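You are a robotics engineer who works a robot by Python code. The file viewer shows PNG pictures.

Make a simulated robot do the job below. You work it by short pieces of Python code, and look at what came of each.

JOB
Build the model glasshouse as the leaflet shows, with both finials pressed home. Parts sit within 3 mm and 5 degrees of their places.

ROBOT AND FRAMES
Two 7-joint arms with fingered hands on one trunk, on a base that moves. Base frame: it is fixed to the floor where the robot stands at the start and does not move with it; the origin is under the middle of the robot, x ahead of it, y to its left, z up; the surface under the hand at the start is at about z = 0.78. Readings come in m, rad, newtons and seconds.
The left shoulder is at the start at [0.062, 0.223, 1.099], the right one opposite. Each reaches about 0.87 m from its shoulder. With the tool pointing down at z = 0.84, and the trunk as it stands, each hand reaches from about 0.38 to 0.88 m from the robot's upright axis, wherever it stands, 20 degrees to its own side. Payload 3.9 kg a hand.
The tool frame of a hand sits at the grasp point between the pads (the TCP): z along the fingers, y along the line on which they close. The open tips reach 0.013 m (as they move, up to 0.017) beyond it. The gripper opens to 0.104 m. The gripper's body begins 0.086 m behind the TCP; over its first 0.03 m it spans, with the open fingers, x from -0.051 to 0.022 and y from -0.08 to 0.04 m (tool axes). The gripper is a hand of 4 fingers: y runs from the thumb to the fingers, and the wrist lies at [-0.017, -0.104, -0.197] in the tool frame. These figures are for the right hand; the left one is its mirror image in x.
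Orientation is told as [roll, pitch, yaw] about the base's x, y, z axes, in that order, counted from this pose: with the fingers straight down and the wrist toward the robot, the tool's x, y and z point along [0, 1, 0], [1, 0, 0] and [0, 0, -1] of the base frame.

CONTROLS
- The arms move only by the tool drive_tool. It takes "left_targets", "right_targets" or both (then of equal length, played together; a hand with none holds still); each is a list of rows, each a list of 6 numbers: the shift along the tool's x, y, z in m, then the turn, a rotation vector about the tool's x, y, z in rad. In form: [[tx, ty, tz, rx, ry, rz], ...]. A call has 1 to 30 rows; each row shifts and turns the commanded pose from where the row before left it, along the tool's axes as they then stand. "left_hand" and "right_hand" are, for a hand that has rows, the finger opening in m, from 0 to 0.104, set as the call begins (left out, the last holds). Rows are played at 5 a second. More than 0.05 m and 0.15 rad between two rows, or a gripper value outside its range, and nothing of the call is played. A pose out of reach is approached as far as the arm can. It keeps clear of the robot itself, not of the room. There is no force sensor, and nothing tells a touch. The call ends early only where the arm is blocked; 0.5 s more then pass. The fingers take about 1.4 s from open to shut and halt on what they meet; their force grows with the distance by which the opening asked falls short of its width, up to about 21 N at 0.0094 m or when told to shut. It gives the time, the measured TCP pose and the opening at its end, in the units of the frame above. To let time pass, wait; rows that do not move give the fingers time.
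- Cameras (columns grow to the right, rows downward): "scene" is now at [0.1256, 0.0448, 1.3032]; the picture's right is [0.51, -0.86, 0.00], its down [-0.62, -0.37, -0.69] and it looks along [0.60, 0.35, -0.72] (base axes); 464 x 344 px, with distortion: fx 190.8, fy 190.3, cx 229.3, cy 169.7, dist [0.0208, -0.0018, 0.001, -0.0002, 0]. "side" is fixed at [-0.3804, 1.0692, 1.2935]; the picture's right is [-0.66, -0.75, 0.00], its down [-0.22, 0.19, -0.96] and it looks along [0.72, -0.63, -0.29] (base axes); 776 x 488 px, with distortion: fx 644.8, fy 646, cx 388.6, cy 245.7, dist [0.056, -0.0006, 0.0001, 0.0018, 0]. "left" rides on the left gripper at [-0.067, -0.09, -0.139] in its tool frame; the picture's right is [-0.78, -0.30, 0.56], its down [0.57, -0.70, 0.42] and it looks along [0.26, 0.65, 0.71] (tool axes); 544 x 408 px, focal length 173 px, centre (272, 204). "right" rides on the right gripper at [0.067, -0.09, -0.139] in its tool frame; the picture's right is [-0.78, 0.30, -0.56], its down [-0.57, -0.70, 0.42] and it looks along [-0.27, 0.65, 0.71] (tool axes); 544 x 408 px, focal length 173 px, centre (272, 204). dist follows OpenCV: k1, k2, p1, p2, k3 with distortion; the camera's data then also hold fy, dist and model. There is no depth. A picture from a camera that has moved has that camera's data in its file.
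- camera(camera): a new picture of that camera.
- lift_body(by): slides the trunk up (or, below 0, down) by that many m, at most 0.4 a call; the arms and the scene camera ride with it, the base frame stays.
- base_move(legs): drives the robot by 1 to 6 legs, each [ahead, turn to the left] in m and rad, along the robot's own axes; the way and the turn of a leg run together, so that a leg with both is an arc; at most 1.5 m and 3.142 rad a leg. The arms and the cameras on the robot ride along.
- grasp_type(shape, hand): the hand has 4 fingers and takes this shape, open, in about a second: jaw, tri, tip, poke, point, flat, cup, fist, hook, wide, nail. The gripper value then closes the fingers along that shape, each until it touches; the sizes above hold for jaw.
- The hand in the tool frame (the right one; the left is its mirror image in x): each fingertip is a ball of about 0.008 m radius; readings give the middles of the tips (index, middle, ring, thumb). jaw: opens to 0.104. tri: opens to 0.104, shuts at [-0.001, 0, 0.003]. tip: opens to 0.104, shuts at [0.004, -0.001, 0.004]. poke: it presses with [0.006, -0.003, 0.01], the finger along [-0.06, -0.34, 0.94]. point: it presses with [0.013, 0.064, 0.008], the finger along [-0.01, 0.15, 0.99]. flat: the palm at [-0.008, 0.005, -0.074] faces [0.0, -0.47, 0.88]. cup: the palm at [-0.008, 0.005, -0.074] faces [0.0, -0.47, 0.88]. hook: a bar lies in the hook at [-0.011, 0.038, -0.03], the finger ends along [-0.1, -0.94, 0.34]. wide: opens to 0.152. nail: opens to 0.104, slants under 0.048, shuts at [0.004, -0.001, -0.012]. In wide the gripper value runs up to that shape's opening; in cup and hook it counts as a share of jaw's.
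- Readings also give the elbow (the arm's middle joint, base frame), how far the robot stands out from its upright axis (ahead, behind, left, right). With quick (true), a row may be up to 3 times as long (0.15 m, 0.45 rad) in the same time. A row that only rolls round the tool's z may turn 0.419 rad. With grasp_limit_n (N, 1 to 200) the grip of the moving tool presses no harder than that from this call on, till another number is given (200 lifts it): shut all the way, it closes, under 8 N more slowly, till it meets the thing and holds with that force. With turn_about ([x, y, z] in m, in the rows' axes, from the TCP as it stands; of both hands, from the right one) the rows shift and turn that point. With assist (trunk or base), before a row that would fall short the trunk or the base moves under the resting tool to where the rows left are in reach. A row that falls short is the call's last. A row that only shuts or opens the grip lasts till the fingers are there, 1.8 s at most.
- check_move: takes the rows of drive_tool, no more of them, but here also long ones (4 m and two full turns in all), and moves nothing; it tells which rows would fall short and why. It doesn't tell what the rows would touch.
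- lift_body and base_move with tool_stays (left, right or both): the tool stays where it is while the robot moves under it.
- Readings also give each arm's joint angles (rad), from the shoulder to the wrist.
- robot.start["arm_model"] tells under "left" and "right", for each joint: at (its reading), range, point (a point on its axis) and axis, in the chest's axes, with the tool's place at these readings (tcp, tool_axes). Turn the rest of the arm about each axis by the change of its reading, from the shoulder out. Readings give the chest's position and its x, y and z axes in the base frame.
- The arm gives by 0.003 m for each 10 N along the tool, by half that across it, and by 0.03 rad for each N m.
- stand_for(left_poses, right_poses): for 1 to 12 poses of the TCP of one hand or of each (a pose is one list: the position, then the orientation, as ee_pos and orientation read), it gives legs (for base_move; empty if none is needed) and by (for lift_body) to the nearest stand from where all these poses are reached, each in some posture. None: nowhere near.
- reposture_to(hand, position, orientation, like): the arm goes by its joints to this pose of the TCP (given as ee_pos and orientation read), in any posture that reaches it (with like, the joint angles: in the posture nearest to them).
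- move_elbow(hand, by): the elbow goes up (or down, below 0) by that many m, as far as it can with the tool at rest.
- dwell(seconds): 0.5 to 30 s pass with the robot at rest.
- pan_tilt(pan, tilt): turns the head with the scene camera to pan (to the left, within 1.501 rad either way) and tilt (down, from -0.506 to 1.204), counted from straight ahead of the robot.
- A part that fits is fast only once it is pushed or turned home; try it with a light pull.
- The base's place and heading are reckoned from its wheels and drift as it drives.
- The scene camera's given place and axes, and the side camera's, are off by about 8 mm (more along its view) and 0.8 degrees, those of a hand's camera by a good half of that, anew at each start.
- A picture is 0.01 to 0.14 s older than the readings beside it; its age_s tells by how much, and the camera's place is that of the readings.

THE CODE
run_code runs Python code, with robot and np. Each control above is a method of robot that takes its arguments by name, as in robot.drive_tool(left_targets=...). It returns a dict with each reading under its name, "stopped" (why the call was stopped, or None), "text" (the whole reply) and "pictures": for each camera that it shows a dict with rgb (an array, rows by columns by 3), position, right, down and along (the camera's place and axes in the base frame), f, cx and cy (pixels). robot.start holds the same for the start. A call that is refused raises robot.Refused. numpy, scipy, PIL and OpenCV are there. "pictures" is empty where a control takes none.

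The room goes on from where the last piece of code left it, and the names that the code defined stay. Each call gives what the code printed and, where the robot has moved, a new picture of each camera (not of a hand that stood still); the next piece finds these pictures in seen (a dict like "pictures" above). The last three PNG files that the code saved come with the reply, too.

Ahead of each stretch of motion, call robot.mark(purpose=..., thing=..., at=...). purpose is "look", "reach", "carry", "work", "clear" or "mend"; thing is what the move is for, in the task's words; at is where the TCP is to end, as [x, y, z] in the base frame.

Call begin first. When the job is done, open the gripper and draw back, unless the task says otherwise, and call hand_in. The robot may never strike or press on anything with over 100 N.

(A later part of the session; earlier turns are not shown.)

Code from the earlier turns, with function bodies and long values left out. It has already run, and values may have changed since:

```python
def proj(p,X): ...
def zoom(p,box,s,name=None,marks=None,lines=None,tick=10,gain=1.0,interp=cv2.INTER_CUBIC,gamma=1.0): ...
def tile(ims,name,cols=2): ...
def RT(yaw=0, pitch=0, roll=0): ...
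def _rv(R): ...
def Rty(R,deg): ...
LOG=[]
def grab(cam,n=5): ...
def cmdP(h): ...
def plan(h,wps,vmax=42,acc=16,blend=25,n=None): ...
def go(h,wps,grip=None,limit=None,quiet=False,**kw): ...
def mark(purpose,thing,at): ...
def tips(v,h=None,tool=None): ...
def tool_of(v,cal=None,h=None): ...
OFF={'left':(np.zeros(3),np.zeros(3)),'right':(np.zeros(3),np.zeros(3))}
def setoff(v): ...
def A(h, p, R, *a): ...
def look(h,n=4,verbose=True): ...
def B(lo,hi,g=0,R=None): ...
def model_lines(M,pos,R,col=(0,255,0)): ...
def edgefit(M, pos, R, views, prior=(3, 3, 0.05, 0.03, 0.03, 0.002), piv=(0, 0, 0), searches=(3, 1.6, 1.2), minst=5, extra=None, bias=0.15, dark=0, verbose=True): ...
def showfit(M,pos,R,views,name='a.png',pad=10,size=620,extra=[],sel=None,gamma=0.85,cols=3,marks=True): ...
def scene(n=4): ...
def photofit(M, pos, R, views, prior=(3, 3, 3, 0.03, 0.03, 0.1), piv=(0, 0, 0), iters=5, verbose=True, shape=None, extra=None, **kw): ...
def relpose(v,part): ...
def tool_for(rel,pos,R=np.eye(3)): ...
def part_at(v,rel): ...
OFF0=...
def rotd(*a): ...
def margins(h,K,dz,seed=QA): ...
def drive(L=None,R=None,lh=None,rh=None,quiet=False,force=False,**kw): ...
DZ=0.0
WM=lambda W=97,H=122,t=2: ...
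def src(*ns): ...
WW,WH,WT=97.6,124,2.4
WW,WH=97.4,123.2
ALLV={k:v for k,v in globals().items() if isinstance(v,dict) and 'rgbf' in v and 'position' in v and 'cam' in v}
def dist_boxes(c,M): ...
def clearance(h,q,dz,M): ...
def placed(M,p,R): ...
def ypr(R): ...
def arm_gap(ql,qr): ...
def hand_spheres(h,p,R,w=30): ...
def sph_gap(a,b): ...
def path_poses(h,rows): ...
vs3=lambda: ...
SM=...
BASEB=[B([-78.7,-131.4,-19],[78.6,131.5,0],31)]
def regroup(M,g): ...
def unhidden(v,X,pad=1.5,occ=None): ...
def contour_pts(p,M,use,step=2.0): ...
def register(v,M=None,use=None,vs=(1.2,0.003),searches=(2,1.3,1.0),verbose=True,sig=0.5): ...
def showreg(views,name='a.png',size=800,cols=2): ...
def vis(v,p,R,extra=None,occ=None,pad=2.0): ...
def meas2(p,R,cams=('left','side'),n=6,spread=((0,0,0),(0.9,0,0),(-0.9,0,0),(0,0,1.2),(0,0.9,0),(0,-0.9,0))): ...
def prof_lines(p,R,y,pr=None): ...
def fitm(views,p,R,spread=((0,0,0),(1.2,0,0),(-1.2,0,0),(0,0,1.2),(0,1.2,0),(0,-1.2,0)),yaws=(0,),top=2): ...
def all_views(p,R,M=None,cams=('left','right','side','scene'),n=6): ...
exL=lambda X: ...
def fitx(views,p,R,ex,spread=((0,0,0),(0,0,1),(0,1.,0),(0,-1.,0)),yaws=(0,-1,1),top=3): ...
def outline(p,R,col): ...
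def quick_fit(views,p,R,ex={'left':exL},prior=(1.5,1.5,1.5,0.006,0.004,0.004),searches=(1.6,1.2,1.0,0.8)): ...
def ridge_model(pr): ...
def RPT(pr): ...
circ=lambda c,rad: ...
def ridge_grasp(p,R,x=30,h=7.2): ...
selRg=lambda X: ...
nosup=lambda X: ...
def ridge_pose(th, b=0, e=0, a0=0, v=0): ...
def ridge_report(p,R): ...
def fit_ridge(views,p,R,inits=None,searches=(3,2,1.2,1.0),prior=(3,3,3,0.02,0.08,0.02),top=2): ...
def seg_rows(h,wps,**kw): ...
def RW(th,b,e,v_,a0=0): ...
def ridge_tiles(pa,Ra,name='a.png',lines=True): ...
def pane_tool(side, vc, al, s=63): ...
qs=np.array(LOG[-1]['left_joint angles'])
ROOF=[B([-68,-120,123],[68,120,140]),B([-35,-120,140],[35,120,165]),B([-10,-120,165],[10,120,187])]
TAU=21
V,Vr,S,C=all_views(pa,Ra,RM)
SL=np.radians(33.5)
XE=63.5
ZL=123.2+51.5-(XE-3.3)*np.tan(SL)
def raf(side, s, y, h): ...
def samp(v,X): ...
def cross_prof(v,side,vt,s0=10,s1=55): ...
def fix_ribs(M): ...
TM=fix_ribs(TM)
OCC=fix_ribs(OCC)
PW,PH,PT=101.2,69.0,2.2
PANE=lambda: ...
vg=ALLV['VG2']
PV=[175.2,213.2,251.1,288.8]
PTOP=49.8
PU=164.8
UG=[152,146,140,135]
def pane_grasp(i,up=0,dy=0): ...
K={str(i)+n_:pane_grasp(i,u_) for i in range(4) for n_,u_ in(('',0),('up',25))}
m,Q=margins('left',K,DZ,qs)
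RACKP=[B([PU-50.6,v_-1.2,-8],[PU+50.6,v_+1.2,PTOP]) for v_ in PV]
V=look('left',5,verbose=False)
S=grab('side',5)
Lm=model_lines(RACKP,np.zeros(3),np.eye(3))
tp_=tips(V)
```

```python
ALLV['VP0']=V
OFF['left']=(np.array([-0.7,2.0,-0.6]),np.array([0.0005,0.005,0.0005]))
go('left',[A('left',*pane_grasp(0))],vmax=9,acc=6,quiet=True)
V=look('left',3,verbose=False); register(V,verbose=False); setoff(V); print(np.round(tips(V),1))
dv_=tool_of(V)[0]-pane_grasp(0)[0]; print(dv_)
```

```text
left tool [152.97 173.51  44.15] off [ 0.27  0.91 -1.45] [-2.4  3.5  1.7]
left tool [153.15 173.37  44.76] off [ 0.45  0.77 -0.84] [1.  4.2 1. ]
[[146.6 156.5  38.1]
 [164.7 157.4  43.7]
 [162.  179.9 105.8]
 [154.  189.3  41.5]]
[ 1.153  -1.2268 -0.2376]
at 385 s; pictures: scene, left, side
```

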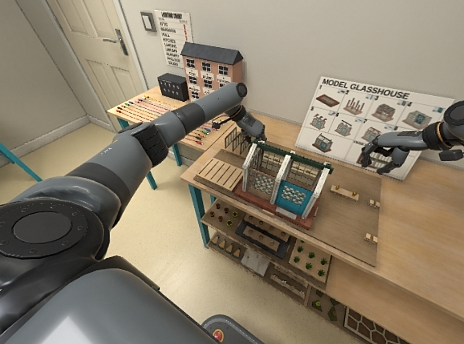

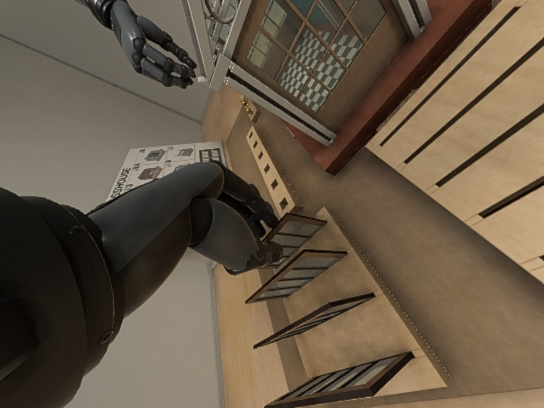

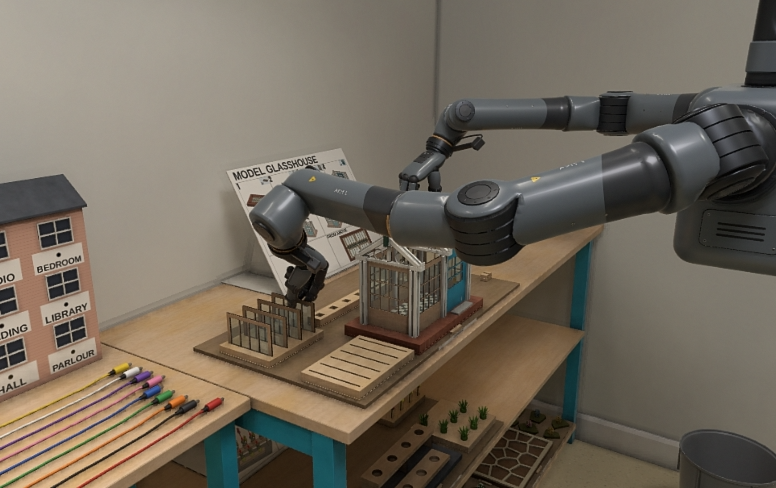

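```python
pc,Rc=cmdP('left')
rows=plan('left',[(pc+[0,1.2,0],Rc)],n=2)+[[0.]*6]*4
r=drive(L=rows,lh=0,grasp_limit_n=12,quiet=True); print('grip',r['left_grip_width'],r['left_fingertips'])
V=look('left',5,verbose=False); register(V,verbose=False); setoff(V); print(np.round(tips(V),1)); S=grab('side',5); register(S,vs=(0.5,0.001),verbose=False)
def selhand(v,p,R,w=2,pad=2.0,h='left',tool=None):
    sp=hand_spheres(h,*(tool or tool_of(V)),w); cs=np.array([c for c,_ in sp[:-1]]); rs=np.array([r_ for _,r_ in sp[:-1]])+pad
    def f(X):
        Xw=X@R.T+p; d=Xw-v['position']; L=np.linalg.norm(d,axis=1); d/=L[:,None]; t=(cs-v['position'])@d.T
        dist=np.sqrt(np.maximum(((cs-v['position'])**2).sum(1)[:,None]-t*t,0))
        return ~((dist<rs[:,None])&(t>0)&(t<L[None]+rs[:,None]+15)).any(0)
    return f
p0_=np.array([PU,PV[0],PTOP-PH])
vs=[(v,(lambda X,f=selhand(v,p0_,np.eye(3)):f(X)&(X[:,2]>13)),w_) for v,w_ in((V,1),(S,0.8))]
p_,R_=edgefit(PANE(),p0_,np.eye(3),vs,prior=(1,1,0.5,0.04,0.003,0.015),piv=(0,0,6),searches=(2,1.3,1.0))
showfit(PANE(),p_,R_,vs,'a.png',size=800)
relP=relpose(V,(p_,R_)); print(relP)
```

```text
grip 0.0 [[-0.0068, 0.0062, 0.0037], [0.011, 0.0067, 0.0039], [0.0306, -0.0068, -0.0638], [0.0003, -0.0067, 0.0029]]
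left tool [152.32 175.37  43.55] off [-0.38  1.57 -2.05] [-2.1  3.8  1. ]
left tool [152.47 175.29  44.1 ] off [-0.23  1.49 -1.5 ] [1.1 4.7 0.6]
[[147.4 169.1  38.2]
 [164.1 168.6  44.4]
 [158.2 182.1 114.6]
 [153.8 182.   41.5]]
fit [164.63 175.12 -19.23] rot deg [1.28 0.14 0.41] sd [0.33 0.35 0.31] [0.29 0.15 0.22] [('left', 33, 0.04, -0.07), ('side', 45, 0.15, -0.01)]
(array([-11.3567,   0.2143,  63.4743]), array([[ 0.9326,  0.0013,  0.3608],
       [-0.0071, -0.9997,  0.0218],
       [ 0.3608, -0.0228, -0.9324]]))
at 387 s; pictures: scene, left, side, a.png
```

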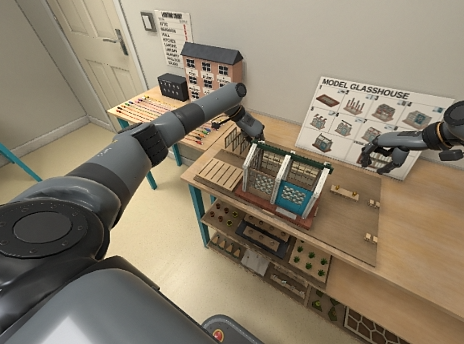

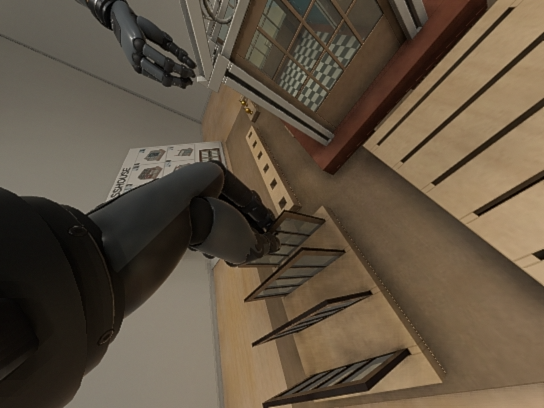

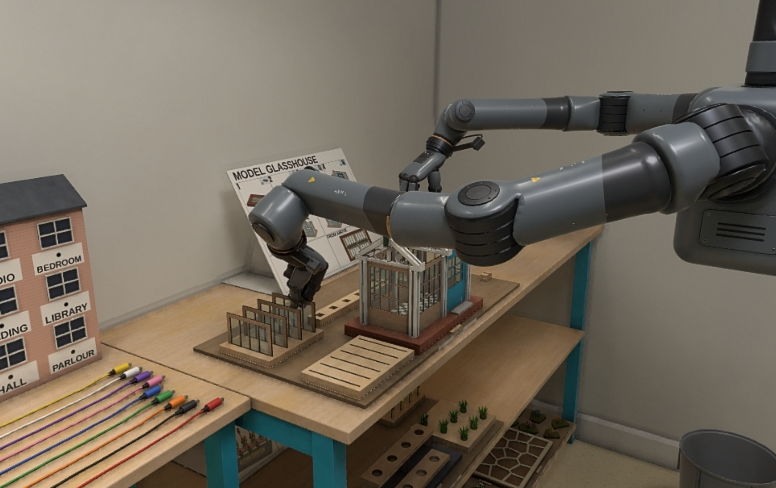

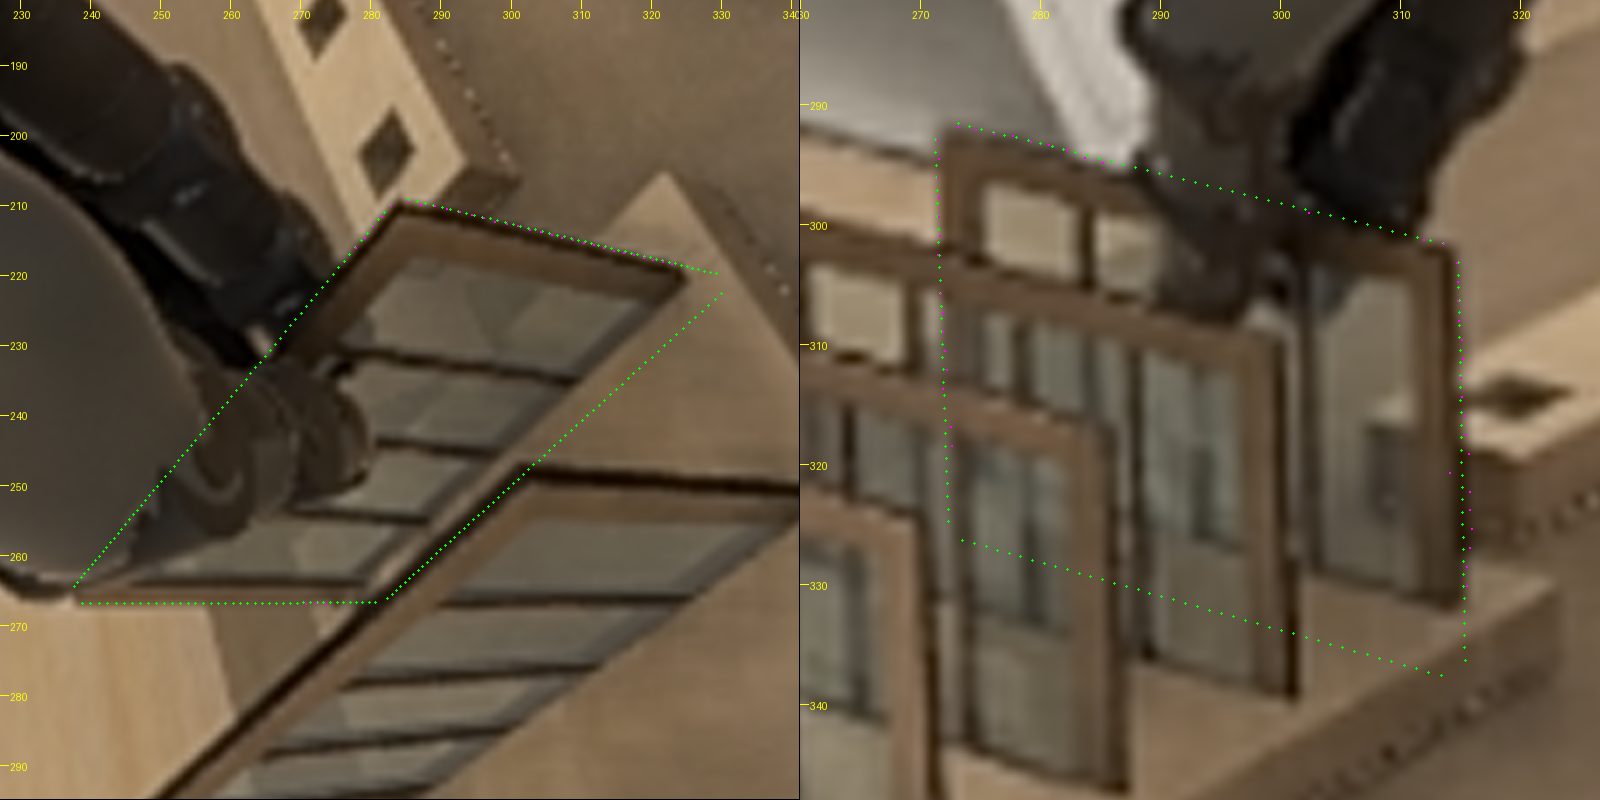

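```python
ALLV['VP1']=V
VC={'R':-52.3,'L':52.4}
def pane_R(side,al,psi=0): return rotd(0,-side*(90-al),0)@rotd(0,0,90)@rotd(0,psi,0)
def pane_pose(side,vc,al,psi=0,back=0,s=1.5,dv=0):
    # low corner 'back' mm (along the pane) short of its seat in the eave corner; psi>0: the +v corner is the low one
    R=pane_R(side,al,psi); sg=1 if psi>=0 else -1; be=np.radians(al)-SL
    c=raf(side,s,vc+dv+sg*PW/2,PT/2*np.cos(be))+back*pane_R(side,al)[:,2]
    return c-R@[sg*PW/2,0,0],R
def pane_report(p,R,side,vc):
    o=[]
    for sg in(-1,1):
        c=p+R@[sg*PW/2,0,0]; d=np.array([side*c[0]-XE,c[2]-ZL]); o.append('%s corner s %.1f h %.1f v %+.2f'%('RL'[sg>0],-d[0]*np.cos(SL)+d[1]*np.sin(SL),d[0]*np.sin(SL)+d[1]*np.cos(SL),c[1]-vc-sg*PW/2))
    up=R[:,2]; print('  ',' | '.join(o),'| alpha %.1f'%np.degrees(np.arctan2(up[2],-side*up[0])),'psi %.1f'%np.degrees(np.arcsin(up[1])))
def pane_pts(p,R): 
    g=np.array([[x,0,z] for x in np.linspace(-PW/2,PW/2,7) for z in (0,PH/2,PH)]); return g@R.T+p
PLACED=[]
def path_gaps(rows,rel=None,w=2,obst=None,h='left'):
    obst=(SM+OCC+PLACED) if obst is None else obst; o=[]; other='right' if h=='left' else 'left'; so=hand_spheres(other,*cmdP(other),22)
    for p_,R_ in path_poses(h,rows):
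        sp=hand_spheres(h,p_,R_,w); a=min(dist_boxes(c,obst)-r_ for c,r_ in sp)
        b=min(dist_boxes(c,obst) for c in pane_pts(p_+R_@rel[0],R_@rel[1])) if rel else 0
        o.append((round(a),round(b),round(sph_gap(sp,so))))
    return o
def carry_rows(rel,side,bay,al,psi,dv):
    pc,Rc=cmdP('left'); Th=tool_for(rel,*pane_pose(side,VC[bay],al,psi,10,dv=dv)); up=pane_R(side,al)[:,2]
    w=[(pc+[0,0,15],Rc,7),(pc+[-4,0,100],Rc,34)]
    if side>0: w+=[(np.array([112,VC[bay]*0.5+(110 if bay=='L' else 95),238.]),Rty(RT(-42,-8),TAU),40)]
    else: w+=[(np.array([85,pc[1]*0.5+85,262.]),Rty(RT(-60,0),TAU),40),(np.array([-20,VC[bay]+25,282.]),Rty(RT(-10,12),TAU),40)]
    w+=[A('left',Th[0]+up*22,Th[1],40),A('left',*Th,10)]
    return plan('left',w,blend=[0,40,45,10] if side>0 else [0,40,45,30,10]),Th
OFF['left']=(np.array([-0.8,0.3,0.]),np.array([0,0.002,-0.001]))
rows,Th=carry_rows(relP,1,'R',72,-3.3,2.0); print(len(rows),np.round(Th[0],1),ypr(Th[1]))
print(path_gaps(rows,relP,obst=SM+OCC+RACKP[1:]))
print(robot.check_move(left_targets=rows[:30])['text'])
```

```text
22 [ 37.8 -66.3 207.6] [ -90.5    19.22 -155.39]
[(16, 38, 303), (21, 38, 302), (25, 38, 301), (38, 38, 298), (52, 40, 296), (58, 57, 288), (63, 50, 276), (66, 36, 262), (68, 31, 248), (74, 31, 235), (80, 44, 223), (85, 51, 211), (89, 41, 198), (82, 36, 181), (73, 36, 163), (63, 35, 147), (54, 33, 133), (45, 29, 113), (38, 20, 96), (33, 14, 89), (29, 8, 87), (24, 5, 85)]
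every row is in reach
left fingertips at the last pose, as now bent (base frame): [[0.531, 0.201, 1.014], [0.524, 0.216, 1.021], [0.493, 0.196, 1.082], [0.515, 0.203, 1.013]]
at 387 s; pictures: scene, side
```

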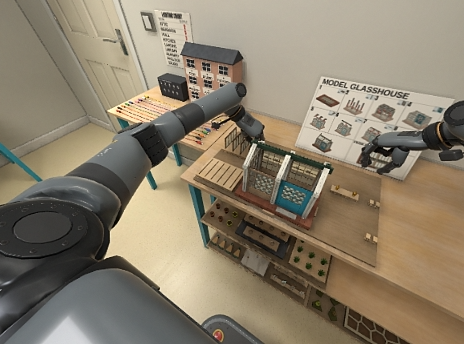

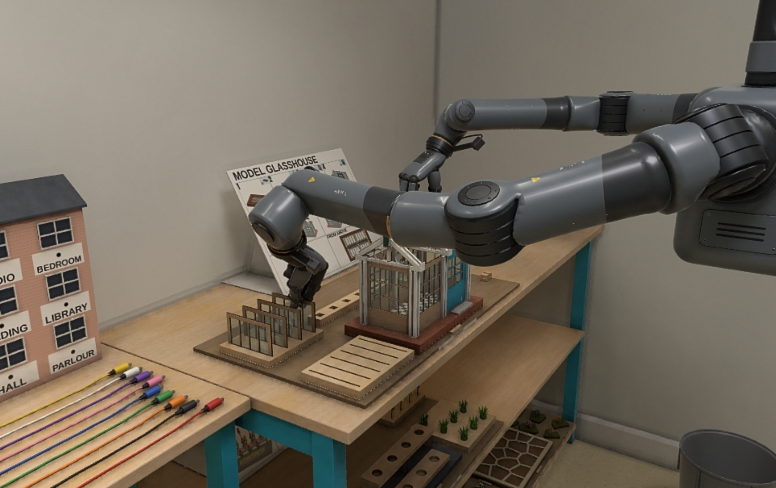

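```python
mark('carry','roof pane',tool_for(relP,*pane_pose(1,VC['R'],72))[0])
pc,Rc=cmdP('left')
go('left',[(pc+[0,0,15],Rc,7),(pc+[-2,0,75],Rc,24)],blend=0,quiet=True)
V=look('left',6,verbose=False); register(V,verbose=False); setoff(V); S=grab('side',6); register(S,vs=(0.5,0.001),verbose=False)
print(V['read']['left_fingertips'])
p0_,R0_=part_at(V,relP)
vs=[(v,(lambda X,f=selhand(v,p0_,R0_):f(X)&(X[:,2]>3)),w_) for v,w_ in((V,1),(S,0.8))]
p_,R_=edgefit(PANE(),p0_,R0_,vs,prior=(1,1,1,0.06,0.02,0.03),piv=(-12,0,PH-8),searches=(3,2,1.3,1.0))
showfit(PANE(),p_,R_,vs,'a.png',size=850)
print(relpose(V,(p_,R_)))
```

```text
left tool [149.23 175.49 118.53] off [-1.47  1.69 -2.07] [-1.6  3.1  1.6]
left tool [149.57 175.57 118.35] off [-1.13  1.77 -2.25] [-0.5  6.8  2.2]
[[-0.0068, 0.0062, 0.0037], [0.011, 0.0067, 0.0039], [0.0299, -0.0042, -0.065], [0.0003, -0.0067, 0.0029]]
fit [159.47 179.18  55.72] rot deg [3.81 1.2  1.01] sd [0.31 0.31 0.32] [0.4  0.3  0.29] [('left', 45, 0.07, -0.08), ('side', 52, 0.1, 0.25)]
(array([-13.091 ,  -3.6543,  62.0416]), array([[ 0.9267,  0.0098,  0.3758],
       [-0.0167, -0.9976,  0.0672],
       [ 0.3755, -0.0685, -0.9243]]))
at 389 s; pictures: scene, left, side, a.png
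```

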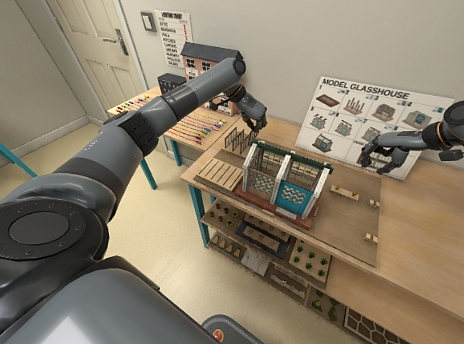

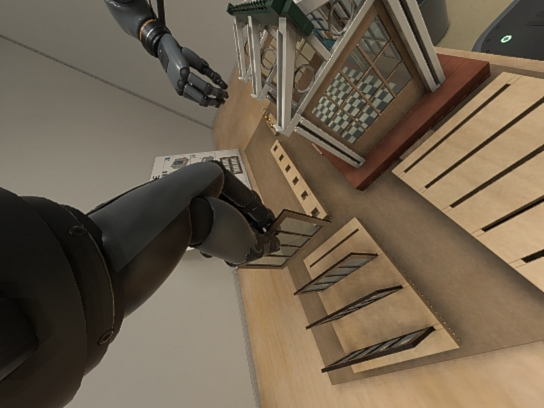

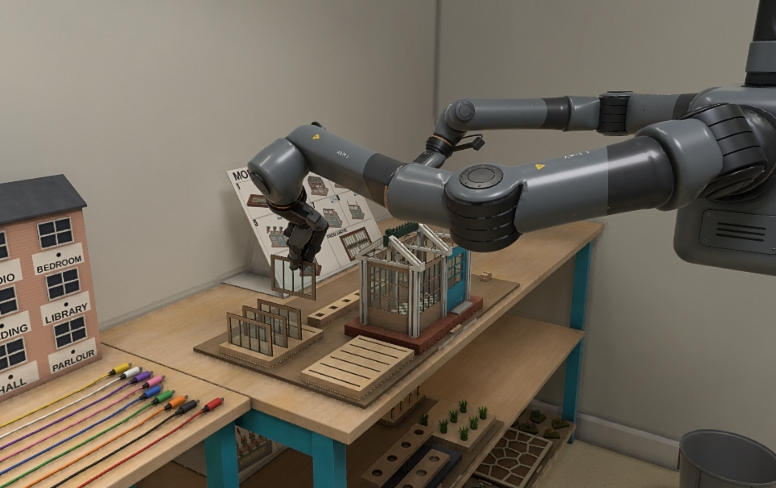

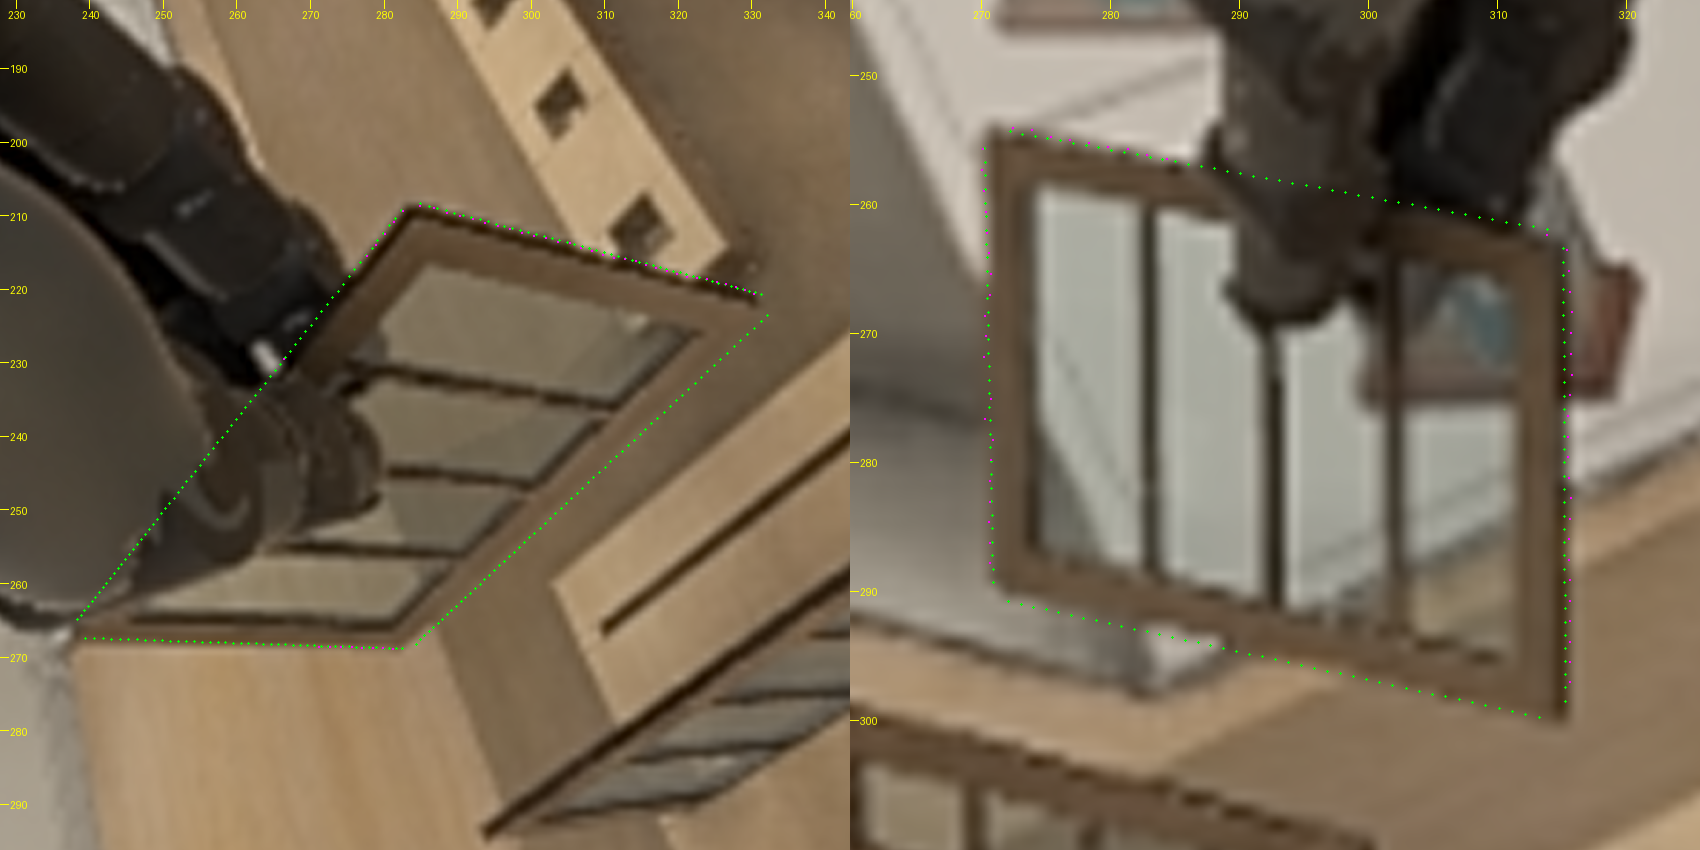

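```python
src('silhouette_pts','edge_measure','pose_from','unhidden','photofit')
ALLV['VP2']=V; ALLV['SP2']=S
```

```text
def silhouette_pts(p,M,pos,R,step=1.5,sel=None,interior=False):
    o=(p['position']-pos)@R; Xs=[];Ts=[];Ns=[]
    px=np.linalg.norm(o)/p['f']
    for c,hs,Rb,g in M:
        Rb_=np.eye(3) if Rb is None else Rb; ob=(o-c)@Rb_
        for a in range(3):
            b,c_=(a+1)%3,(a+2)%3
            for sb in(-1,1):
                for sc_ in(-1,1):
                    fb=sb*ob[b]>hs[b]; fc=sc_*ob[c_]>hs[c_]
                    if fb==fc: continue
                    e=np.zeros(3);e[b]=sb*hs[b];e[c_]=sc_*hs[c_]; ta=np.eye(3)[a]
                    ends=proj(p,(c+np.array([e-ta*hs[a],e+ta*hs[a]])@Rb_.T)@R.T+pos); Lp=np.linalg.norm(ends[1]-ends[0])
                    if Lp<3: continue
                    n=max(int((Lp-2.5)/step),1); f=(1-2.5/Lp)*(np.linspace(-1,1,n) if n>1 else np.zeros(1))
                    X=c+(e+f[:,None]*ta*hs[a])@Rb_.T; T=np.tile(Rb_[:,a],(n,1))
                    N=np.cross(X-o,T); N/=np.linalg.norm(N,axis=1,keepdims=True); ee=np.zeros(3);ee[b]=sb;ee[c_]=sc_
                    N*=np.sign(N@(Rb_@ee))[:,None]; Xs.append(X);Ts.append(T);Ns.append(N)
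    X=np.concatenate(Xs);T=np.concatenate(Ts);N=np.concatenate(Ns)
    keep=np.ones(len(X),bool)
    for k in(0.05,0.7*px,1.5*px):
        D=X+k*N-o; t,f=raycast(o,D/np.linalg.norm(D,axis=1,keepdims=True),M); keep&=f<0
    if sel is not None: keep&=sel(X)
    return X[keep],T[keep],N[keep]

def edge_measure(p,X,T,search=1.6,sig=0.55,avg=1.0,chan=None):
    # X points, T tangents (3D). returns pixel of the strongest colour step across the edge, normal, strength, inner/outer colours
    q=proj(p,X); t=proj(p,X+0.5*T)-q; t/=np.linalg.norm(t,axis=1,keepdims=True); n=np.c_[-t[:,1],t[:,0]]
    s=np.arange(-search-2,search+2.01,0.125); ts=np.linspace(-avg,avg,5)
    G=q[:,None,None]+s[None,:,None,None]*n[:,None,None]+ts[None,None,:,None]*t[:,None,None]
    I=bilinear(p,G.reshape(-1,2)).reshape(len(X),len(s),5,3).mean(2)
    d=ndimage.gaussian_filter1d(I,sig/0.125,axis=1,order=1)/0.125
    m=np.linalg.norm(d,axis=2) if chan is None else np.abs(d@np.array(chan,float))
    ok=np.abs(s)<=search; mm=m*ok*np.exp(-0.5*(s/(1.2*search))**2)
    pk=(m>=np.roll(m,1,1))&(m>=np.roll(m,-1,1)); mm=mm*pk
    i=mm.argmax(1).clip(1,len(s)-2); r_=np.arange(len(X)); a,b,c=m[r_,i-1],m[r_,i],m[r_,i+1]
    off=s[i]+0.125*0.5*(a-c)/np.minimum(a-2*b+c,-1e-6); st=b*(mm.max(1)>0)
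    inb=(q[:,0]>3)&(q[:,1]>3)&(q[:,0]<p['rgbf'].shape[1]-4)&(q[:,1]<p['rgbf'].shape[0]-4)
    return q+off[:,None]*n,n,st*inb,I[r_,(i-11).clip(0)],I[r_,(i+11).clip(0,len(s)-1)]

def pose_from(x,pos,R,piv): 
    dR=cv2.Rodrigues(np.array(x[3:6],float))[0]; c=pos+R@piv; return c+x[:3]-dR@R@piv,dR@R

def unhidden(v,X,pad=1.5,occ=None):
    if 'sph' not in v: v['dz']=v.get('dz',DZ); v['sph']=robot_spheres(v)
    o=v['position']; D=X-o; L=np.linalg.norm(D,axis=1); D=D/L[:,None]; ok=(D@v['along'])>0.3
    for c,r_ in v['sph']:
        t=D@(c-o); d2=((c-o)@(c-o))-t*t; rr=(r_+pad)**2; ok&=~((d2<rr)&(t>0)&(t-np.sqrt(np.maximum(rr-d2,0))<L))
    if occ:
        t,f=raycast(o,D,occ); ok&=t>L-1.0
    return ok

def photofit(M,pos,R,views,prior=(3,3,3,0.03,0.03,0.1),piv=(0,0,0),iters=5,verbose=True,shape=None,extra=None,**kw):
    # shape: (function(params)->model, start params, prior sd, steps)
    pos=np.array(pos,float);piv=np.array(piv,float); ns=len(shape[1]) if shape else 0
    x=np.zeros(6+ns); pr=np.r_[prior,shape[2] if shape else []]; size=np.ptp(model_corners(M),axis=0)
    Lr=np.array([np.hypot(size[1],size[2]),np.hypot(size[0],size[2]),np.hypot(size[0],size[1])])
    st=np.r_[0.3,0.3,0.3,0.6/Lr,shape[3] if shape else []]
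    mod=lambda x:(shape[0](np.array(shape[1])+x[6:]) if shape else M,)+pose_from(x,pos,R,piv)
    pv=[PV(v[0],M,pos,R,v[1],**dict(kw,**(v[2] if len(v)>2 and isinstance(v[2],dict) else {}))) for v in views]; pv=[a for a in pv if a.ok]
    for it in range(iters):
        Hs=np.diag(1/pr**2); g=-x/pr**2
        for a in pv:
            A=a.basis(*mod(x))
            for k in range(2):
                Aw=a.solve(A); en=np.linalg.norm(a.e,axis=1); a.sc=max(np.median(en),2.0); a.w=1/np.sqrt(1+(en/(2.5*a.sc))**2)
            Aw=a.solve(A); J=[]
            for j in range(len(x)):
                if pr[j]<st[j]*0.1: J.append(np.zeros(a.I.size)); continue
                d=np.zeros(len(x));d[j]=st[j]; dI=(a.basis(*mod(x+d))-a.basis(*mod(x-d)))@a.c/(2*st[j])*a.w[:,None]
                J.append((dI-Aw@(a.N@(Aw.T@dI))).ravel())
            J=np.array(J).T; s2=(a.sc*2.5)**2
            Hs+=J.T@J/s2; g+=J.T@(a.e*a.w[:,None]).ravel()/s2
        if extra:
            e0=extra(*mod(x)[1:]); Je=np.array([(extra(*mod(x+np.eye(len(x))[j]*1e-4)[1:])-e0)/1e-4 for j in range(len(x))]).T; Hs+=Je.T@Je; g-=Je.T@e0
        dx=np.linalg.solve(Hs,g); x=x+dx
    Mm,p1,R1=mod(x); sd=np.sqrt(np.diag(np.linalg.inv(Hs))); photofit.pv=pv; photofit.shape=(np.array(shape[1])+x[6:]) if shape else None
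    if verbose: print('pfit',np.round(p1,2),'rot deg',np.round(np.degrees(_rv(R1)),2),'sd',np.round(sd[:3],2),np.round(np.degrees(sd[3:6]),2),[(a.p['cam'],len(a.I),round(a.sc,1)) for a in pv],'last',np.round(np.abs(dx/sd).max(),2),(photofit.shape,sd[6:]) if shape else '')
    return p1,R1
at 389 s; pictures: none, as the robot has not moved
```

```python
PANEV=list(PV); PV=type(photofit.pv[0]); print(PV)
def pane_grasp(i,up=0,dy=0): return np.array([UG[i],PANEV[i]-0.6+dy,PTOP-4.8+up]),Rty(RT(-90),TAU)
import types,dis
mine={'PT','PH','PW','PU','SL','XE','ZL','VC','K','PANE','samp','raf','ROOF','RIDGE','TAU','UG','PLACED','PTOP','RACKP','Q','m','res','Th','qs','qr','vg','bv','Lm','vs','r','o','d','a','k','I','hs','pk','sel','e','X','q','w','b','v','i','j','yaw','sg','side','rows','wps','obs','fw','dz','tau','gaps'}
def gl(code):
    s={i.argval for i in dis.get_instructions(code) if i.opname=='LOAD_GLOBAL'}
    for c in code.co_consts:
        if isinstance(c,types.CodeType): s|=gl(c)
    return s
for n_,f_ in list(globals().items()):
    if isinstance(f_,types.FunctionType) and f_.__code__.co_filename.startswith('code') and int(f_.__code__.co_filename[4:])<228:
        x_=gl(f_.__code__)&mine
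        if x_: print(n_,x_)
```

```text
<class 'PV'>
at 389 s; pictures: none, as the robot has not moved
```

```python
def pane_model(W,H,st,rl,bx,bw,t=2.3):
    M=[B([-W/2,-t/2,0],[-W/2+st,t/2,H]),B([W/2-st,-t/2,0],[W/2,t/2,H]),B([-W/2,-t/2,0],[W/2,t/2,rl]),B([-W/2,-t/2,H-rl],[W/2,t/2,H])]
    return M+[B([x-bw/2,-t/2,rl],[x+bw/2,t/2,H-rl]) for x in(-bx,0,bx)]
def score(M,p,R,vs):
    p1,R1=edgefit(M,p,R,vs,prior=(1,1,1,0.06,0.02,0.03),piv=(-12,0,PH-8),searches=(1.2,0.9),verbose=False,bias=0.02); sc=0;n_=0
    for (pv,X,q,n,sg,w) in edgefit.D:
        e=((proj(pv,X@R1.T+p1)-q)*n).sum(1); sc+=(w*np.minimum(e**2,0.36)).sum(); n_+=w.sum()
    return sc/n_,p1,R1
vs=[(v,selhand(v,p_,R_),w_) for v,w_ in((V,1),(S,1))]
par=np.array([101.2,69,7.3,6.8,22,2.0]); p1,R1=p_,R_
for it in range(3):
    for j in range(6):
        ss=[]
        for d_ in (-0.4,0,0.4):
            pp=par.copy(); pp[j]+=d_; ss.append(score(pane_model(*pp),p1,R1,vs)[0])
        den=ss[0]-2*ss[1]+ss[2]; par[j]+=np.clip(0.4*0.5*(ss[0]-ss[2])/den if den>0 else 0.4*np.sign(ss[0]-ss[2]),-0.5,0.5)
    sc,p1,R1=score(pane_model(*par),p1,R1,vs); print(np.round(par,2),np.sqrt(sc),np.round(p1,2),np.round(np.degrees(_rv(R1)),2))
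showfit(pane_model(*par),p1,R1,vs,'a.png',size=850)
```

```text
[100.7   68.5    7.44   7.3   21.52   1.5 ] 0.22863822710457118 [160.42 178.04  56.08] [2.88 0.47 1.6 ]
[100.55  68.98   7.44   7.49  21.64   1.54] 0.2201909388190646 [160.43 177.98  55.88] [2.66 0.35 1.64]
[100.65  69.48   7.46   7.54  21.65   1.52] 0.2177602053461795 [160.47 177.88  55.67] [2.4  0.25 1.63]
at 389 s; pictures: a.png
```

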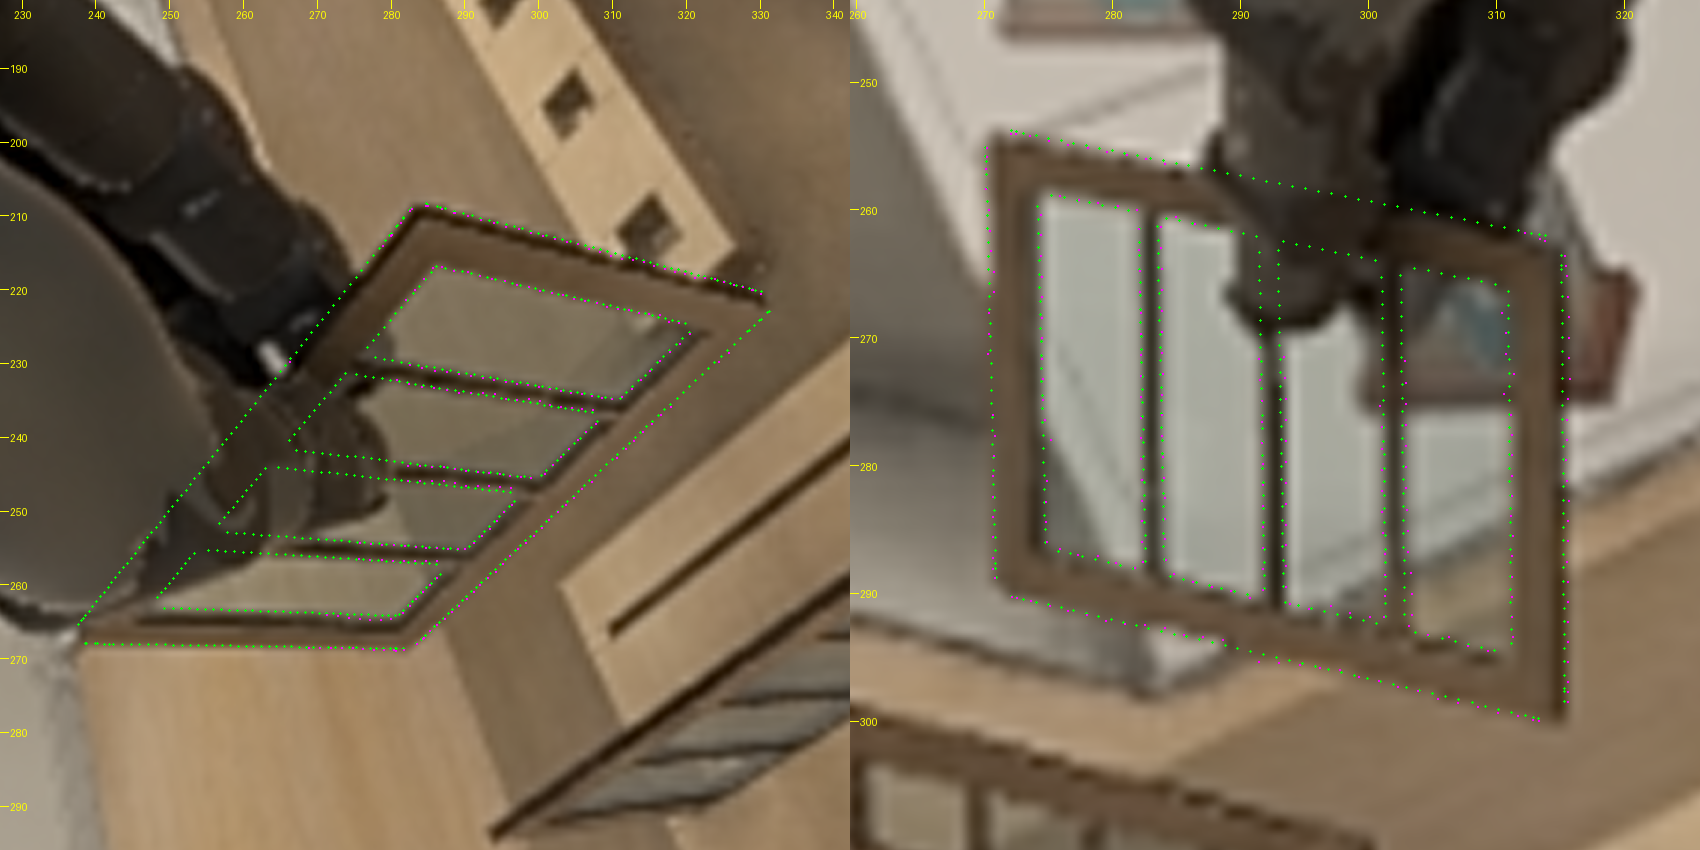

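```python
PW,PH,PT=100.9,69.2,2.3
PNM=pane_model(PW,PH,7.4,7.4,21.65,1.5)
p_,R_=edgefit(PNM,p1,R1,vs,prior=(1,1,1,0.06,0.02,0.03),piv=(-12,0,PH-8),searches=(1.2,0.9))
relP=relpose(V,(p_,R_)); print(relP)
def carry_rows(rel,side,bay,al,psi,dv,back=10,lifted=False):
    pc,Rc=cmdP('left'); Th=tool_for(rel,*pane_pose(side,VC[bay],al,psi,back,dv=dv)); up=pane_R(side,al)[:,2]
    w=[] if lifted else [(pc+[0,0,15],Rc,7)]
    w+=[(np.array([pc[0]-4,pc[1],150.]),Rc,34)]
    if side>0: w+=[(np.array([112,VC[bay]*0.5+(110 if bay=='L' else 95),238.]),Rty(RT(-42,-8),TAU),40)]
    else: w+=[(np.array([85,pc[1]*0.5+85,262.]),Rty(RT(-60,0),TAU),40),(np.array([-20,VC[bay]+25,282.]),Rty(RT(-10,12),TAU),40)]
    w+=[A('left',Th[0]+up*22,Th[1],40),A('left',*Th,10)]
    bl=[40,45,10] if side>0 else [40,45,30,10]
    return plan('left',w,blend=bl if lifted else [0]+bl),Th
OFF['left']=(np.array([-0.8,0.3,0.]),np.array([0,0.002,-0.001]))
rows,Th=carry_rows(relP,1,'R',72,-3.3,2.0,back=12,lifted=True)
g_=path_gaps(rows,relP,obst=SM+OCC+RACKP[1:]); print(g_); assert min(a[0] for a in g_)>15 and min(a[1] for a in g_)>4
drive(L=rows)
def meas_pane(rel,side,bay,cams=('left','right','side'),searches=(2.2,1.3,1.0),prior=(1.0,1.0,0.8,0.05,0.02,0.03),held=True,guess=None,show='a.png',n=5):
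    global V,Vr,S,C
    pc,Rc=cmdP('left'); p0,R0_=guess or (pc+OFF['left'][0]+Rc@rel[0],Rc@rel[1])
    keep=dict(OFF); out=[]; blk=regroup(placed(PANE(),p0,R0_),41)
    for c in cams:
        v=look(c,n,verbose=False) if c in('left','right') else (grab('side',n) if c=='side' else scene(n))
        register(v,SM+BASEB+OCC+PLACED+blk,vs={'left':(1.2,0.003),'right':(1.2,0.003),'side':(0.5,0.001),'scene':(1.5,0.003)}[c],verbose=False); out.append(v)
    V=out[0]; setoff(V)
    if 'right' in cams: Vr=out[cams.index('right')]
    if 'side' in cams: S=out[cams.index('side')]
    if guess is None: p0,R0_=part_at(V,rel)
    print(' predicted',end=''); pane_report(p0,R0_,side,VC[bay])
    vs=[(v,(lambda X,f=selhand(v,p0,R0_),g=vis(v,p0,R0_,occ=SM+OCC):f(X)&g(X)),{'left':1,'right':1,'side':0.7,'scene':0.4}[v['cam']]) for v in out]
    p,R=edgefit(PNM,p0,R0_,vs,prior=prior,piv=(-12,0,PH-8) if held else (0,0,0),searches=searches)
    print(' measured ',end=''); pane_report(p,R,side,VC[bay])
    if show: showfit(PNM,p,R,vs,show,size=800 if len(vs)<3 else 620,pad=14)
    return p,R
p_,R_=meas_pane(relP,1,'R')
```

```text
fit [160.4  177.93  55.82] rot deg [2.55 0.42 1.49] sd [0.09 0.11 0.1 ] [0.09 0.07 0.06] [('left', 227, 0.12, -0.06), ('side', 231, 0.12, 0.13)]
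(array([-12.1855,  -2.4066,  62.2755]), array([[ 0.9315, -0.0063,  0.3637],
       [-0.0245, -0.9987,  0.0454],
       [ 0.3629, -0.0512, -0.9304]]))
[(56, 38, 297), (60, 53, 295), (64, 54, 282), (66, 38, 266), (67, 29, 252), (73, 27, 238), (79, 38, 226), (84, 53, 214), (90, 42, 201), (84, 37, 184), (74, 35, 166), (65, 36, 150), (56, 34, 135), (47, 30, 118), (40, 21, 100), (35, 16, 93), (30, 10, 91), (25, 6, 90)]
t 393.0 stopped None chest z 1.1619
  left cmd [ 39.2 -65.6 209.1] read-cmd [-0.  -0.6 -2.4] mrad [ 1.  8. -0.] grip 0.0 q [ 1.13  0.58 -1.16  1.9   0.18 -1.84  1.15]
  right cmd [ 120. -225.  135.] read-cmd [0.5 0.4 1.1] mrad [ 1.  2. -3.] grip 0.0222 q [ 1.3   0.88 -1.16  1.32  1.84 -1.   -0.55]
left tool [ 39.43 -65.99 207.78] off [ 0.24 -0.43 -1.32] [0.7 7.  1. ]
right tool [ 121.83 -224.8   135.13] off [1.83 0.2  0.13] [ 0.8  1.1 -4.4]
left tool [ 38.98 -66.29 207.53] off [-0.21 -0.72 -1.56] [2.7 4.7 0.5]
 predicted   R corner s 9.5 h 7.2 v +1.18 | L corner s 14.4 h 11.0 v +0.99 | alpha 72.2 psi -3.5
fit [ 59.16 -49.47 147.79] rot deg [-10.83 -16.41  90.94] sd [0.04 0.06 0.07] [0.08 0.05 0.05] [('left', 234, 0.09, -0.05), ('right', 129, 0.14, -0.0), ('side', 139, 0.14, 0.06)]
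 measured    R corner s 7.6 h 7.1 v +2.95 | L corner s 14.0 h 9.7 v +2.71 | alpha 72.7 psi -3.7
at 393 s; pictures: scene, left, side, a.png
```

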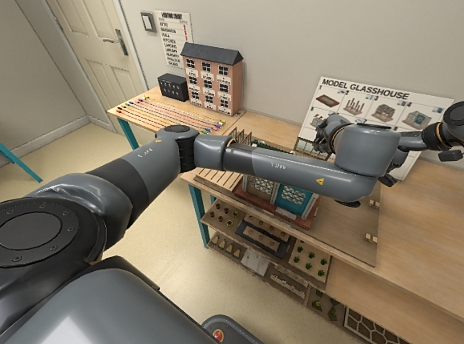

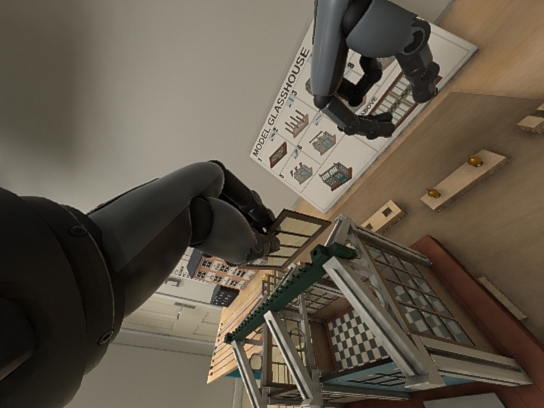

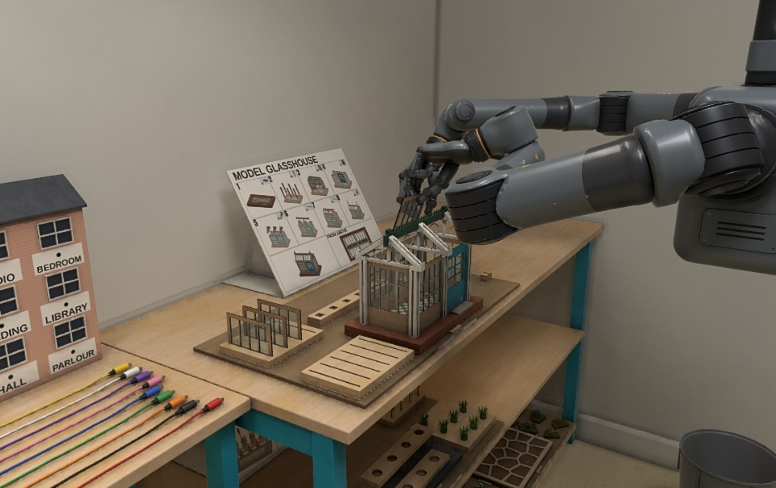

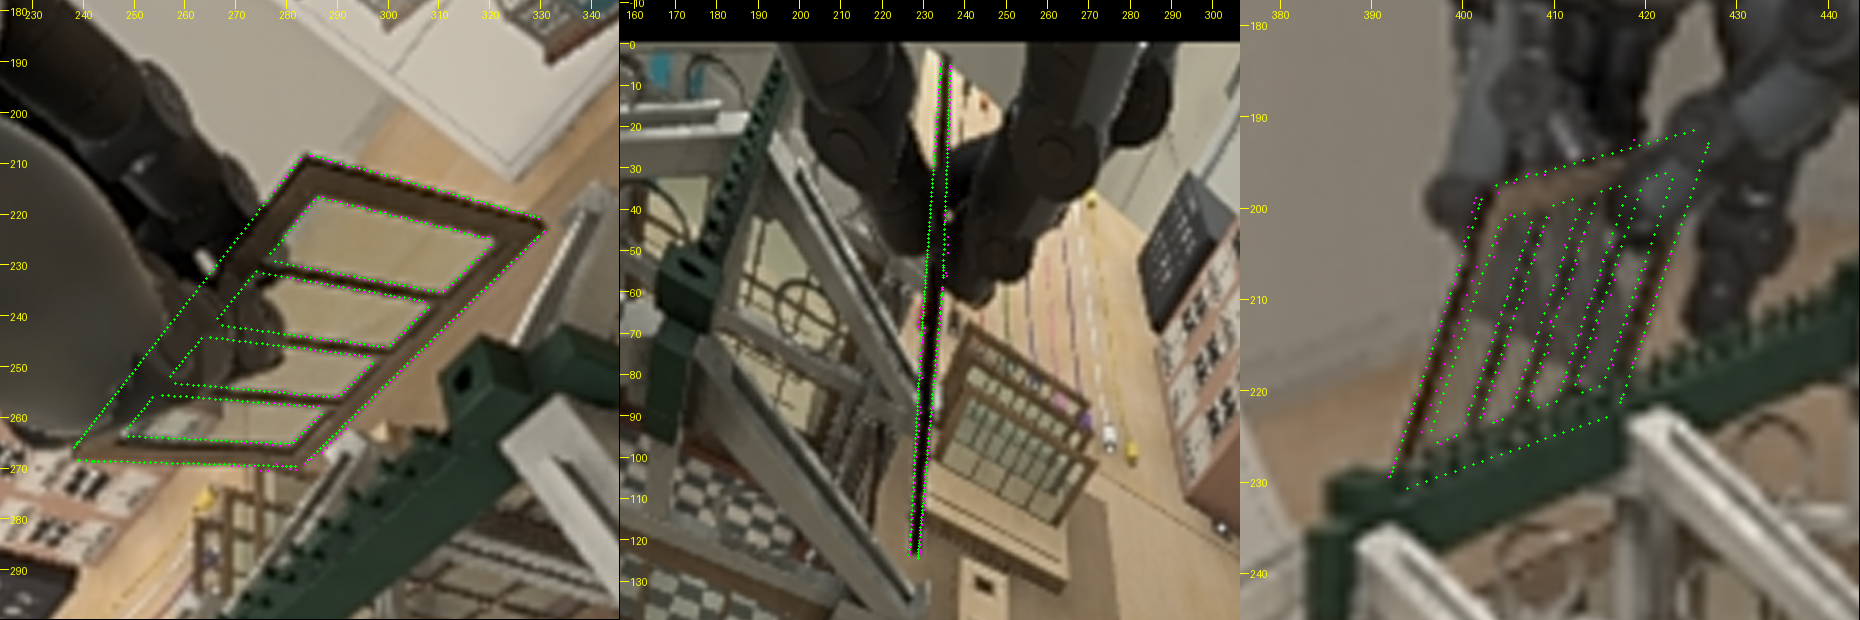

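```python
ALLV['VP3']=V; ALLV['VR20']=Vr; ALLV['SP3']=S
relP=relpose(V,(p_,R_)); print(relP)
def corner_tiles(p,R,side,bay,views,name='a.png',h=16,lines=True):
    vts=(-104.6,0) if bay=='R' else (0,104.8); L=model_lines(PANE(),p,R,(255,255,0))
    for vt in vts:
        L+=[(raf(side,np.array([0,30]),vt+y,h_),(0,255,0)) for y,h_ in((-7,0),(7,0),(-1.2,3.7),(1.2,3.7),(-1.2,0),(1.2,0))]
        L+=[(raf(side,0,vt+np.array([-7,-7,7,7,-7]),np.array([0,6.5,6.5,0,0])),(255,0,0))]
    ims=[]
    for vt in vts:
        for v in views:
            q=proj(v,raf(side,6,vt,3))[0]; ims.append(zoom(v,(q[0]-h,q[1]-h,q[0]+h,q[1]+h),300/h,gamma=0.75,lines=L if lines else None,tick=5))
    tile(ims,name,len(views))
corner_tiles(p_,R_,1,'R',(V,Vr),h=20)
ql=np.array(LOG[-1]['left_joint angles']); print(clearance('left',ql,DZ,ROOF+SM),LOG[-1]['left_elbow'],arm_gap(ql,np.array(LOG[-1]['right_joint angles'])))
showreg([V,Vr],'b.png',size=900)
```

```text
(array([-11.1754,  -2.3091,  64.2548]), array([[ 0.933 , -0.0204,  0.3592],
       [-0.0433, -0.9975,  0.0558],
       [ 0.3572, -0.0676, -0.9316]]))
{'upper': 154, 'fore': 120, 'j6': 134, 'wrist': 90, 'cam': 107} [0.203, 0.3841, 1.0844] (np.float64(89.40642723841114), 'cam', 'cam')
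at 393 s; pictures: a.png, b.png
```

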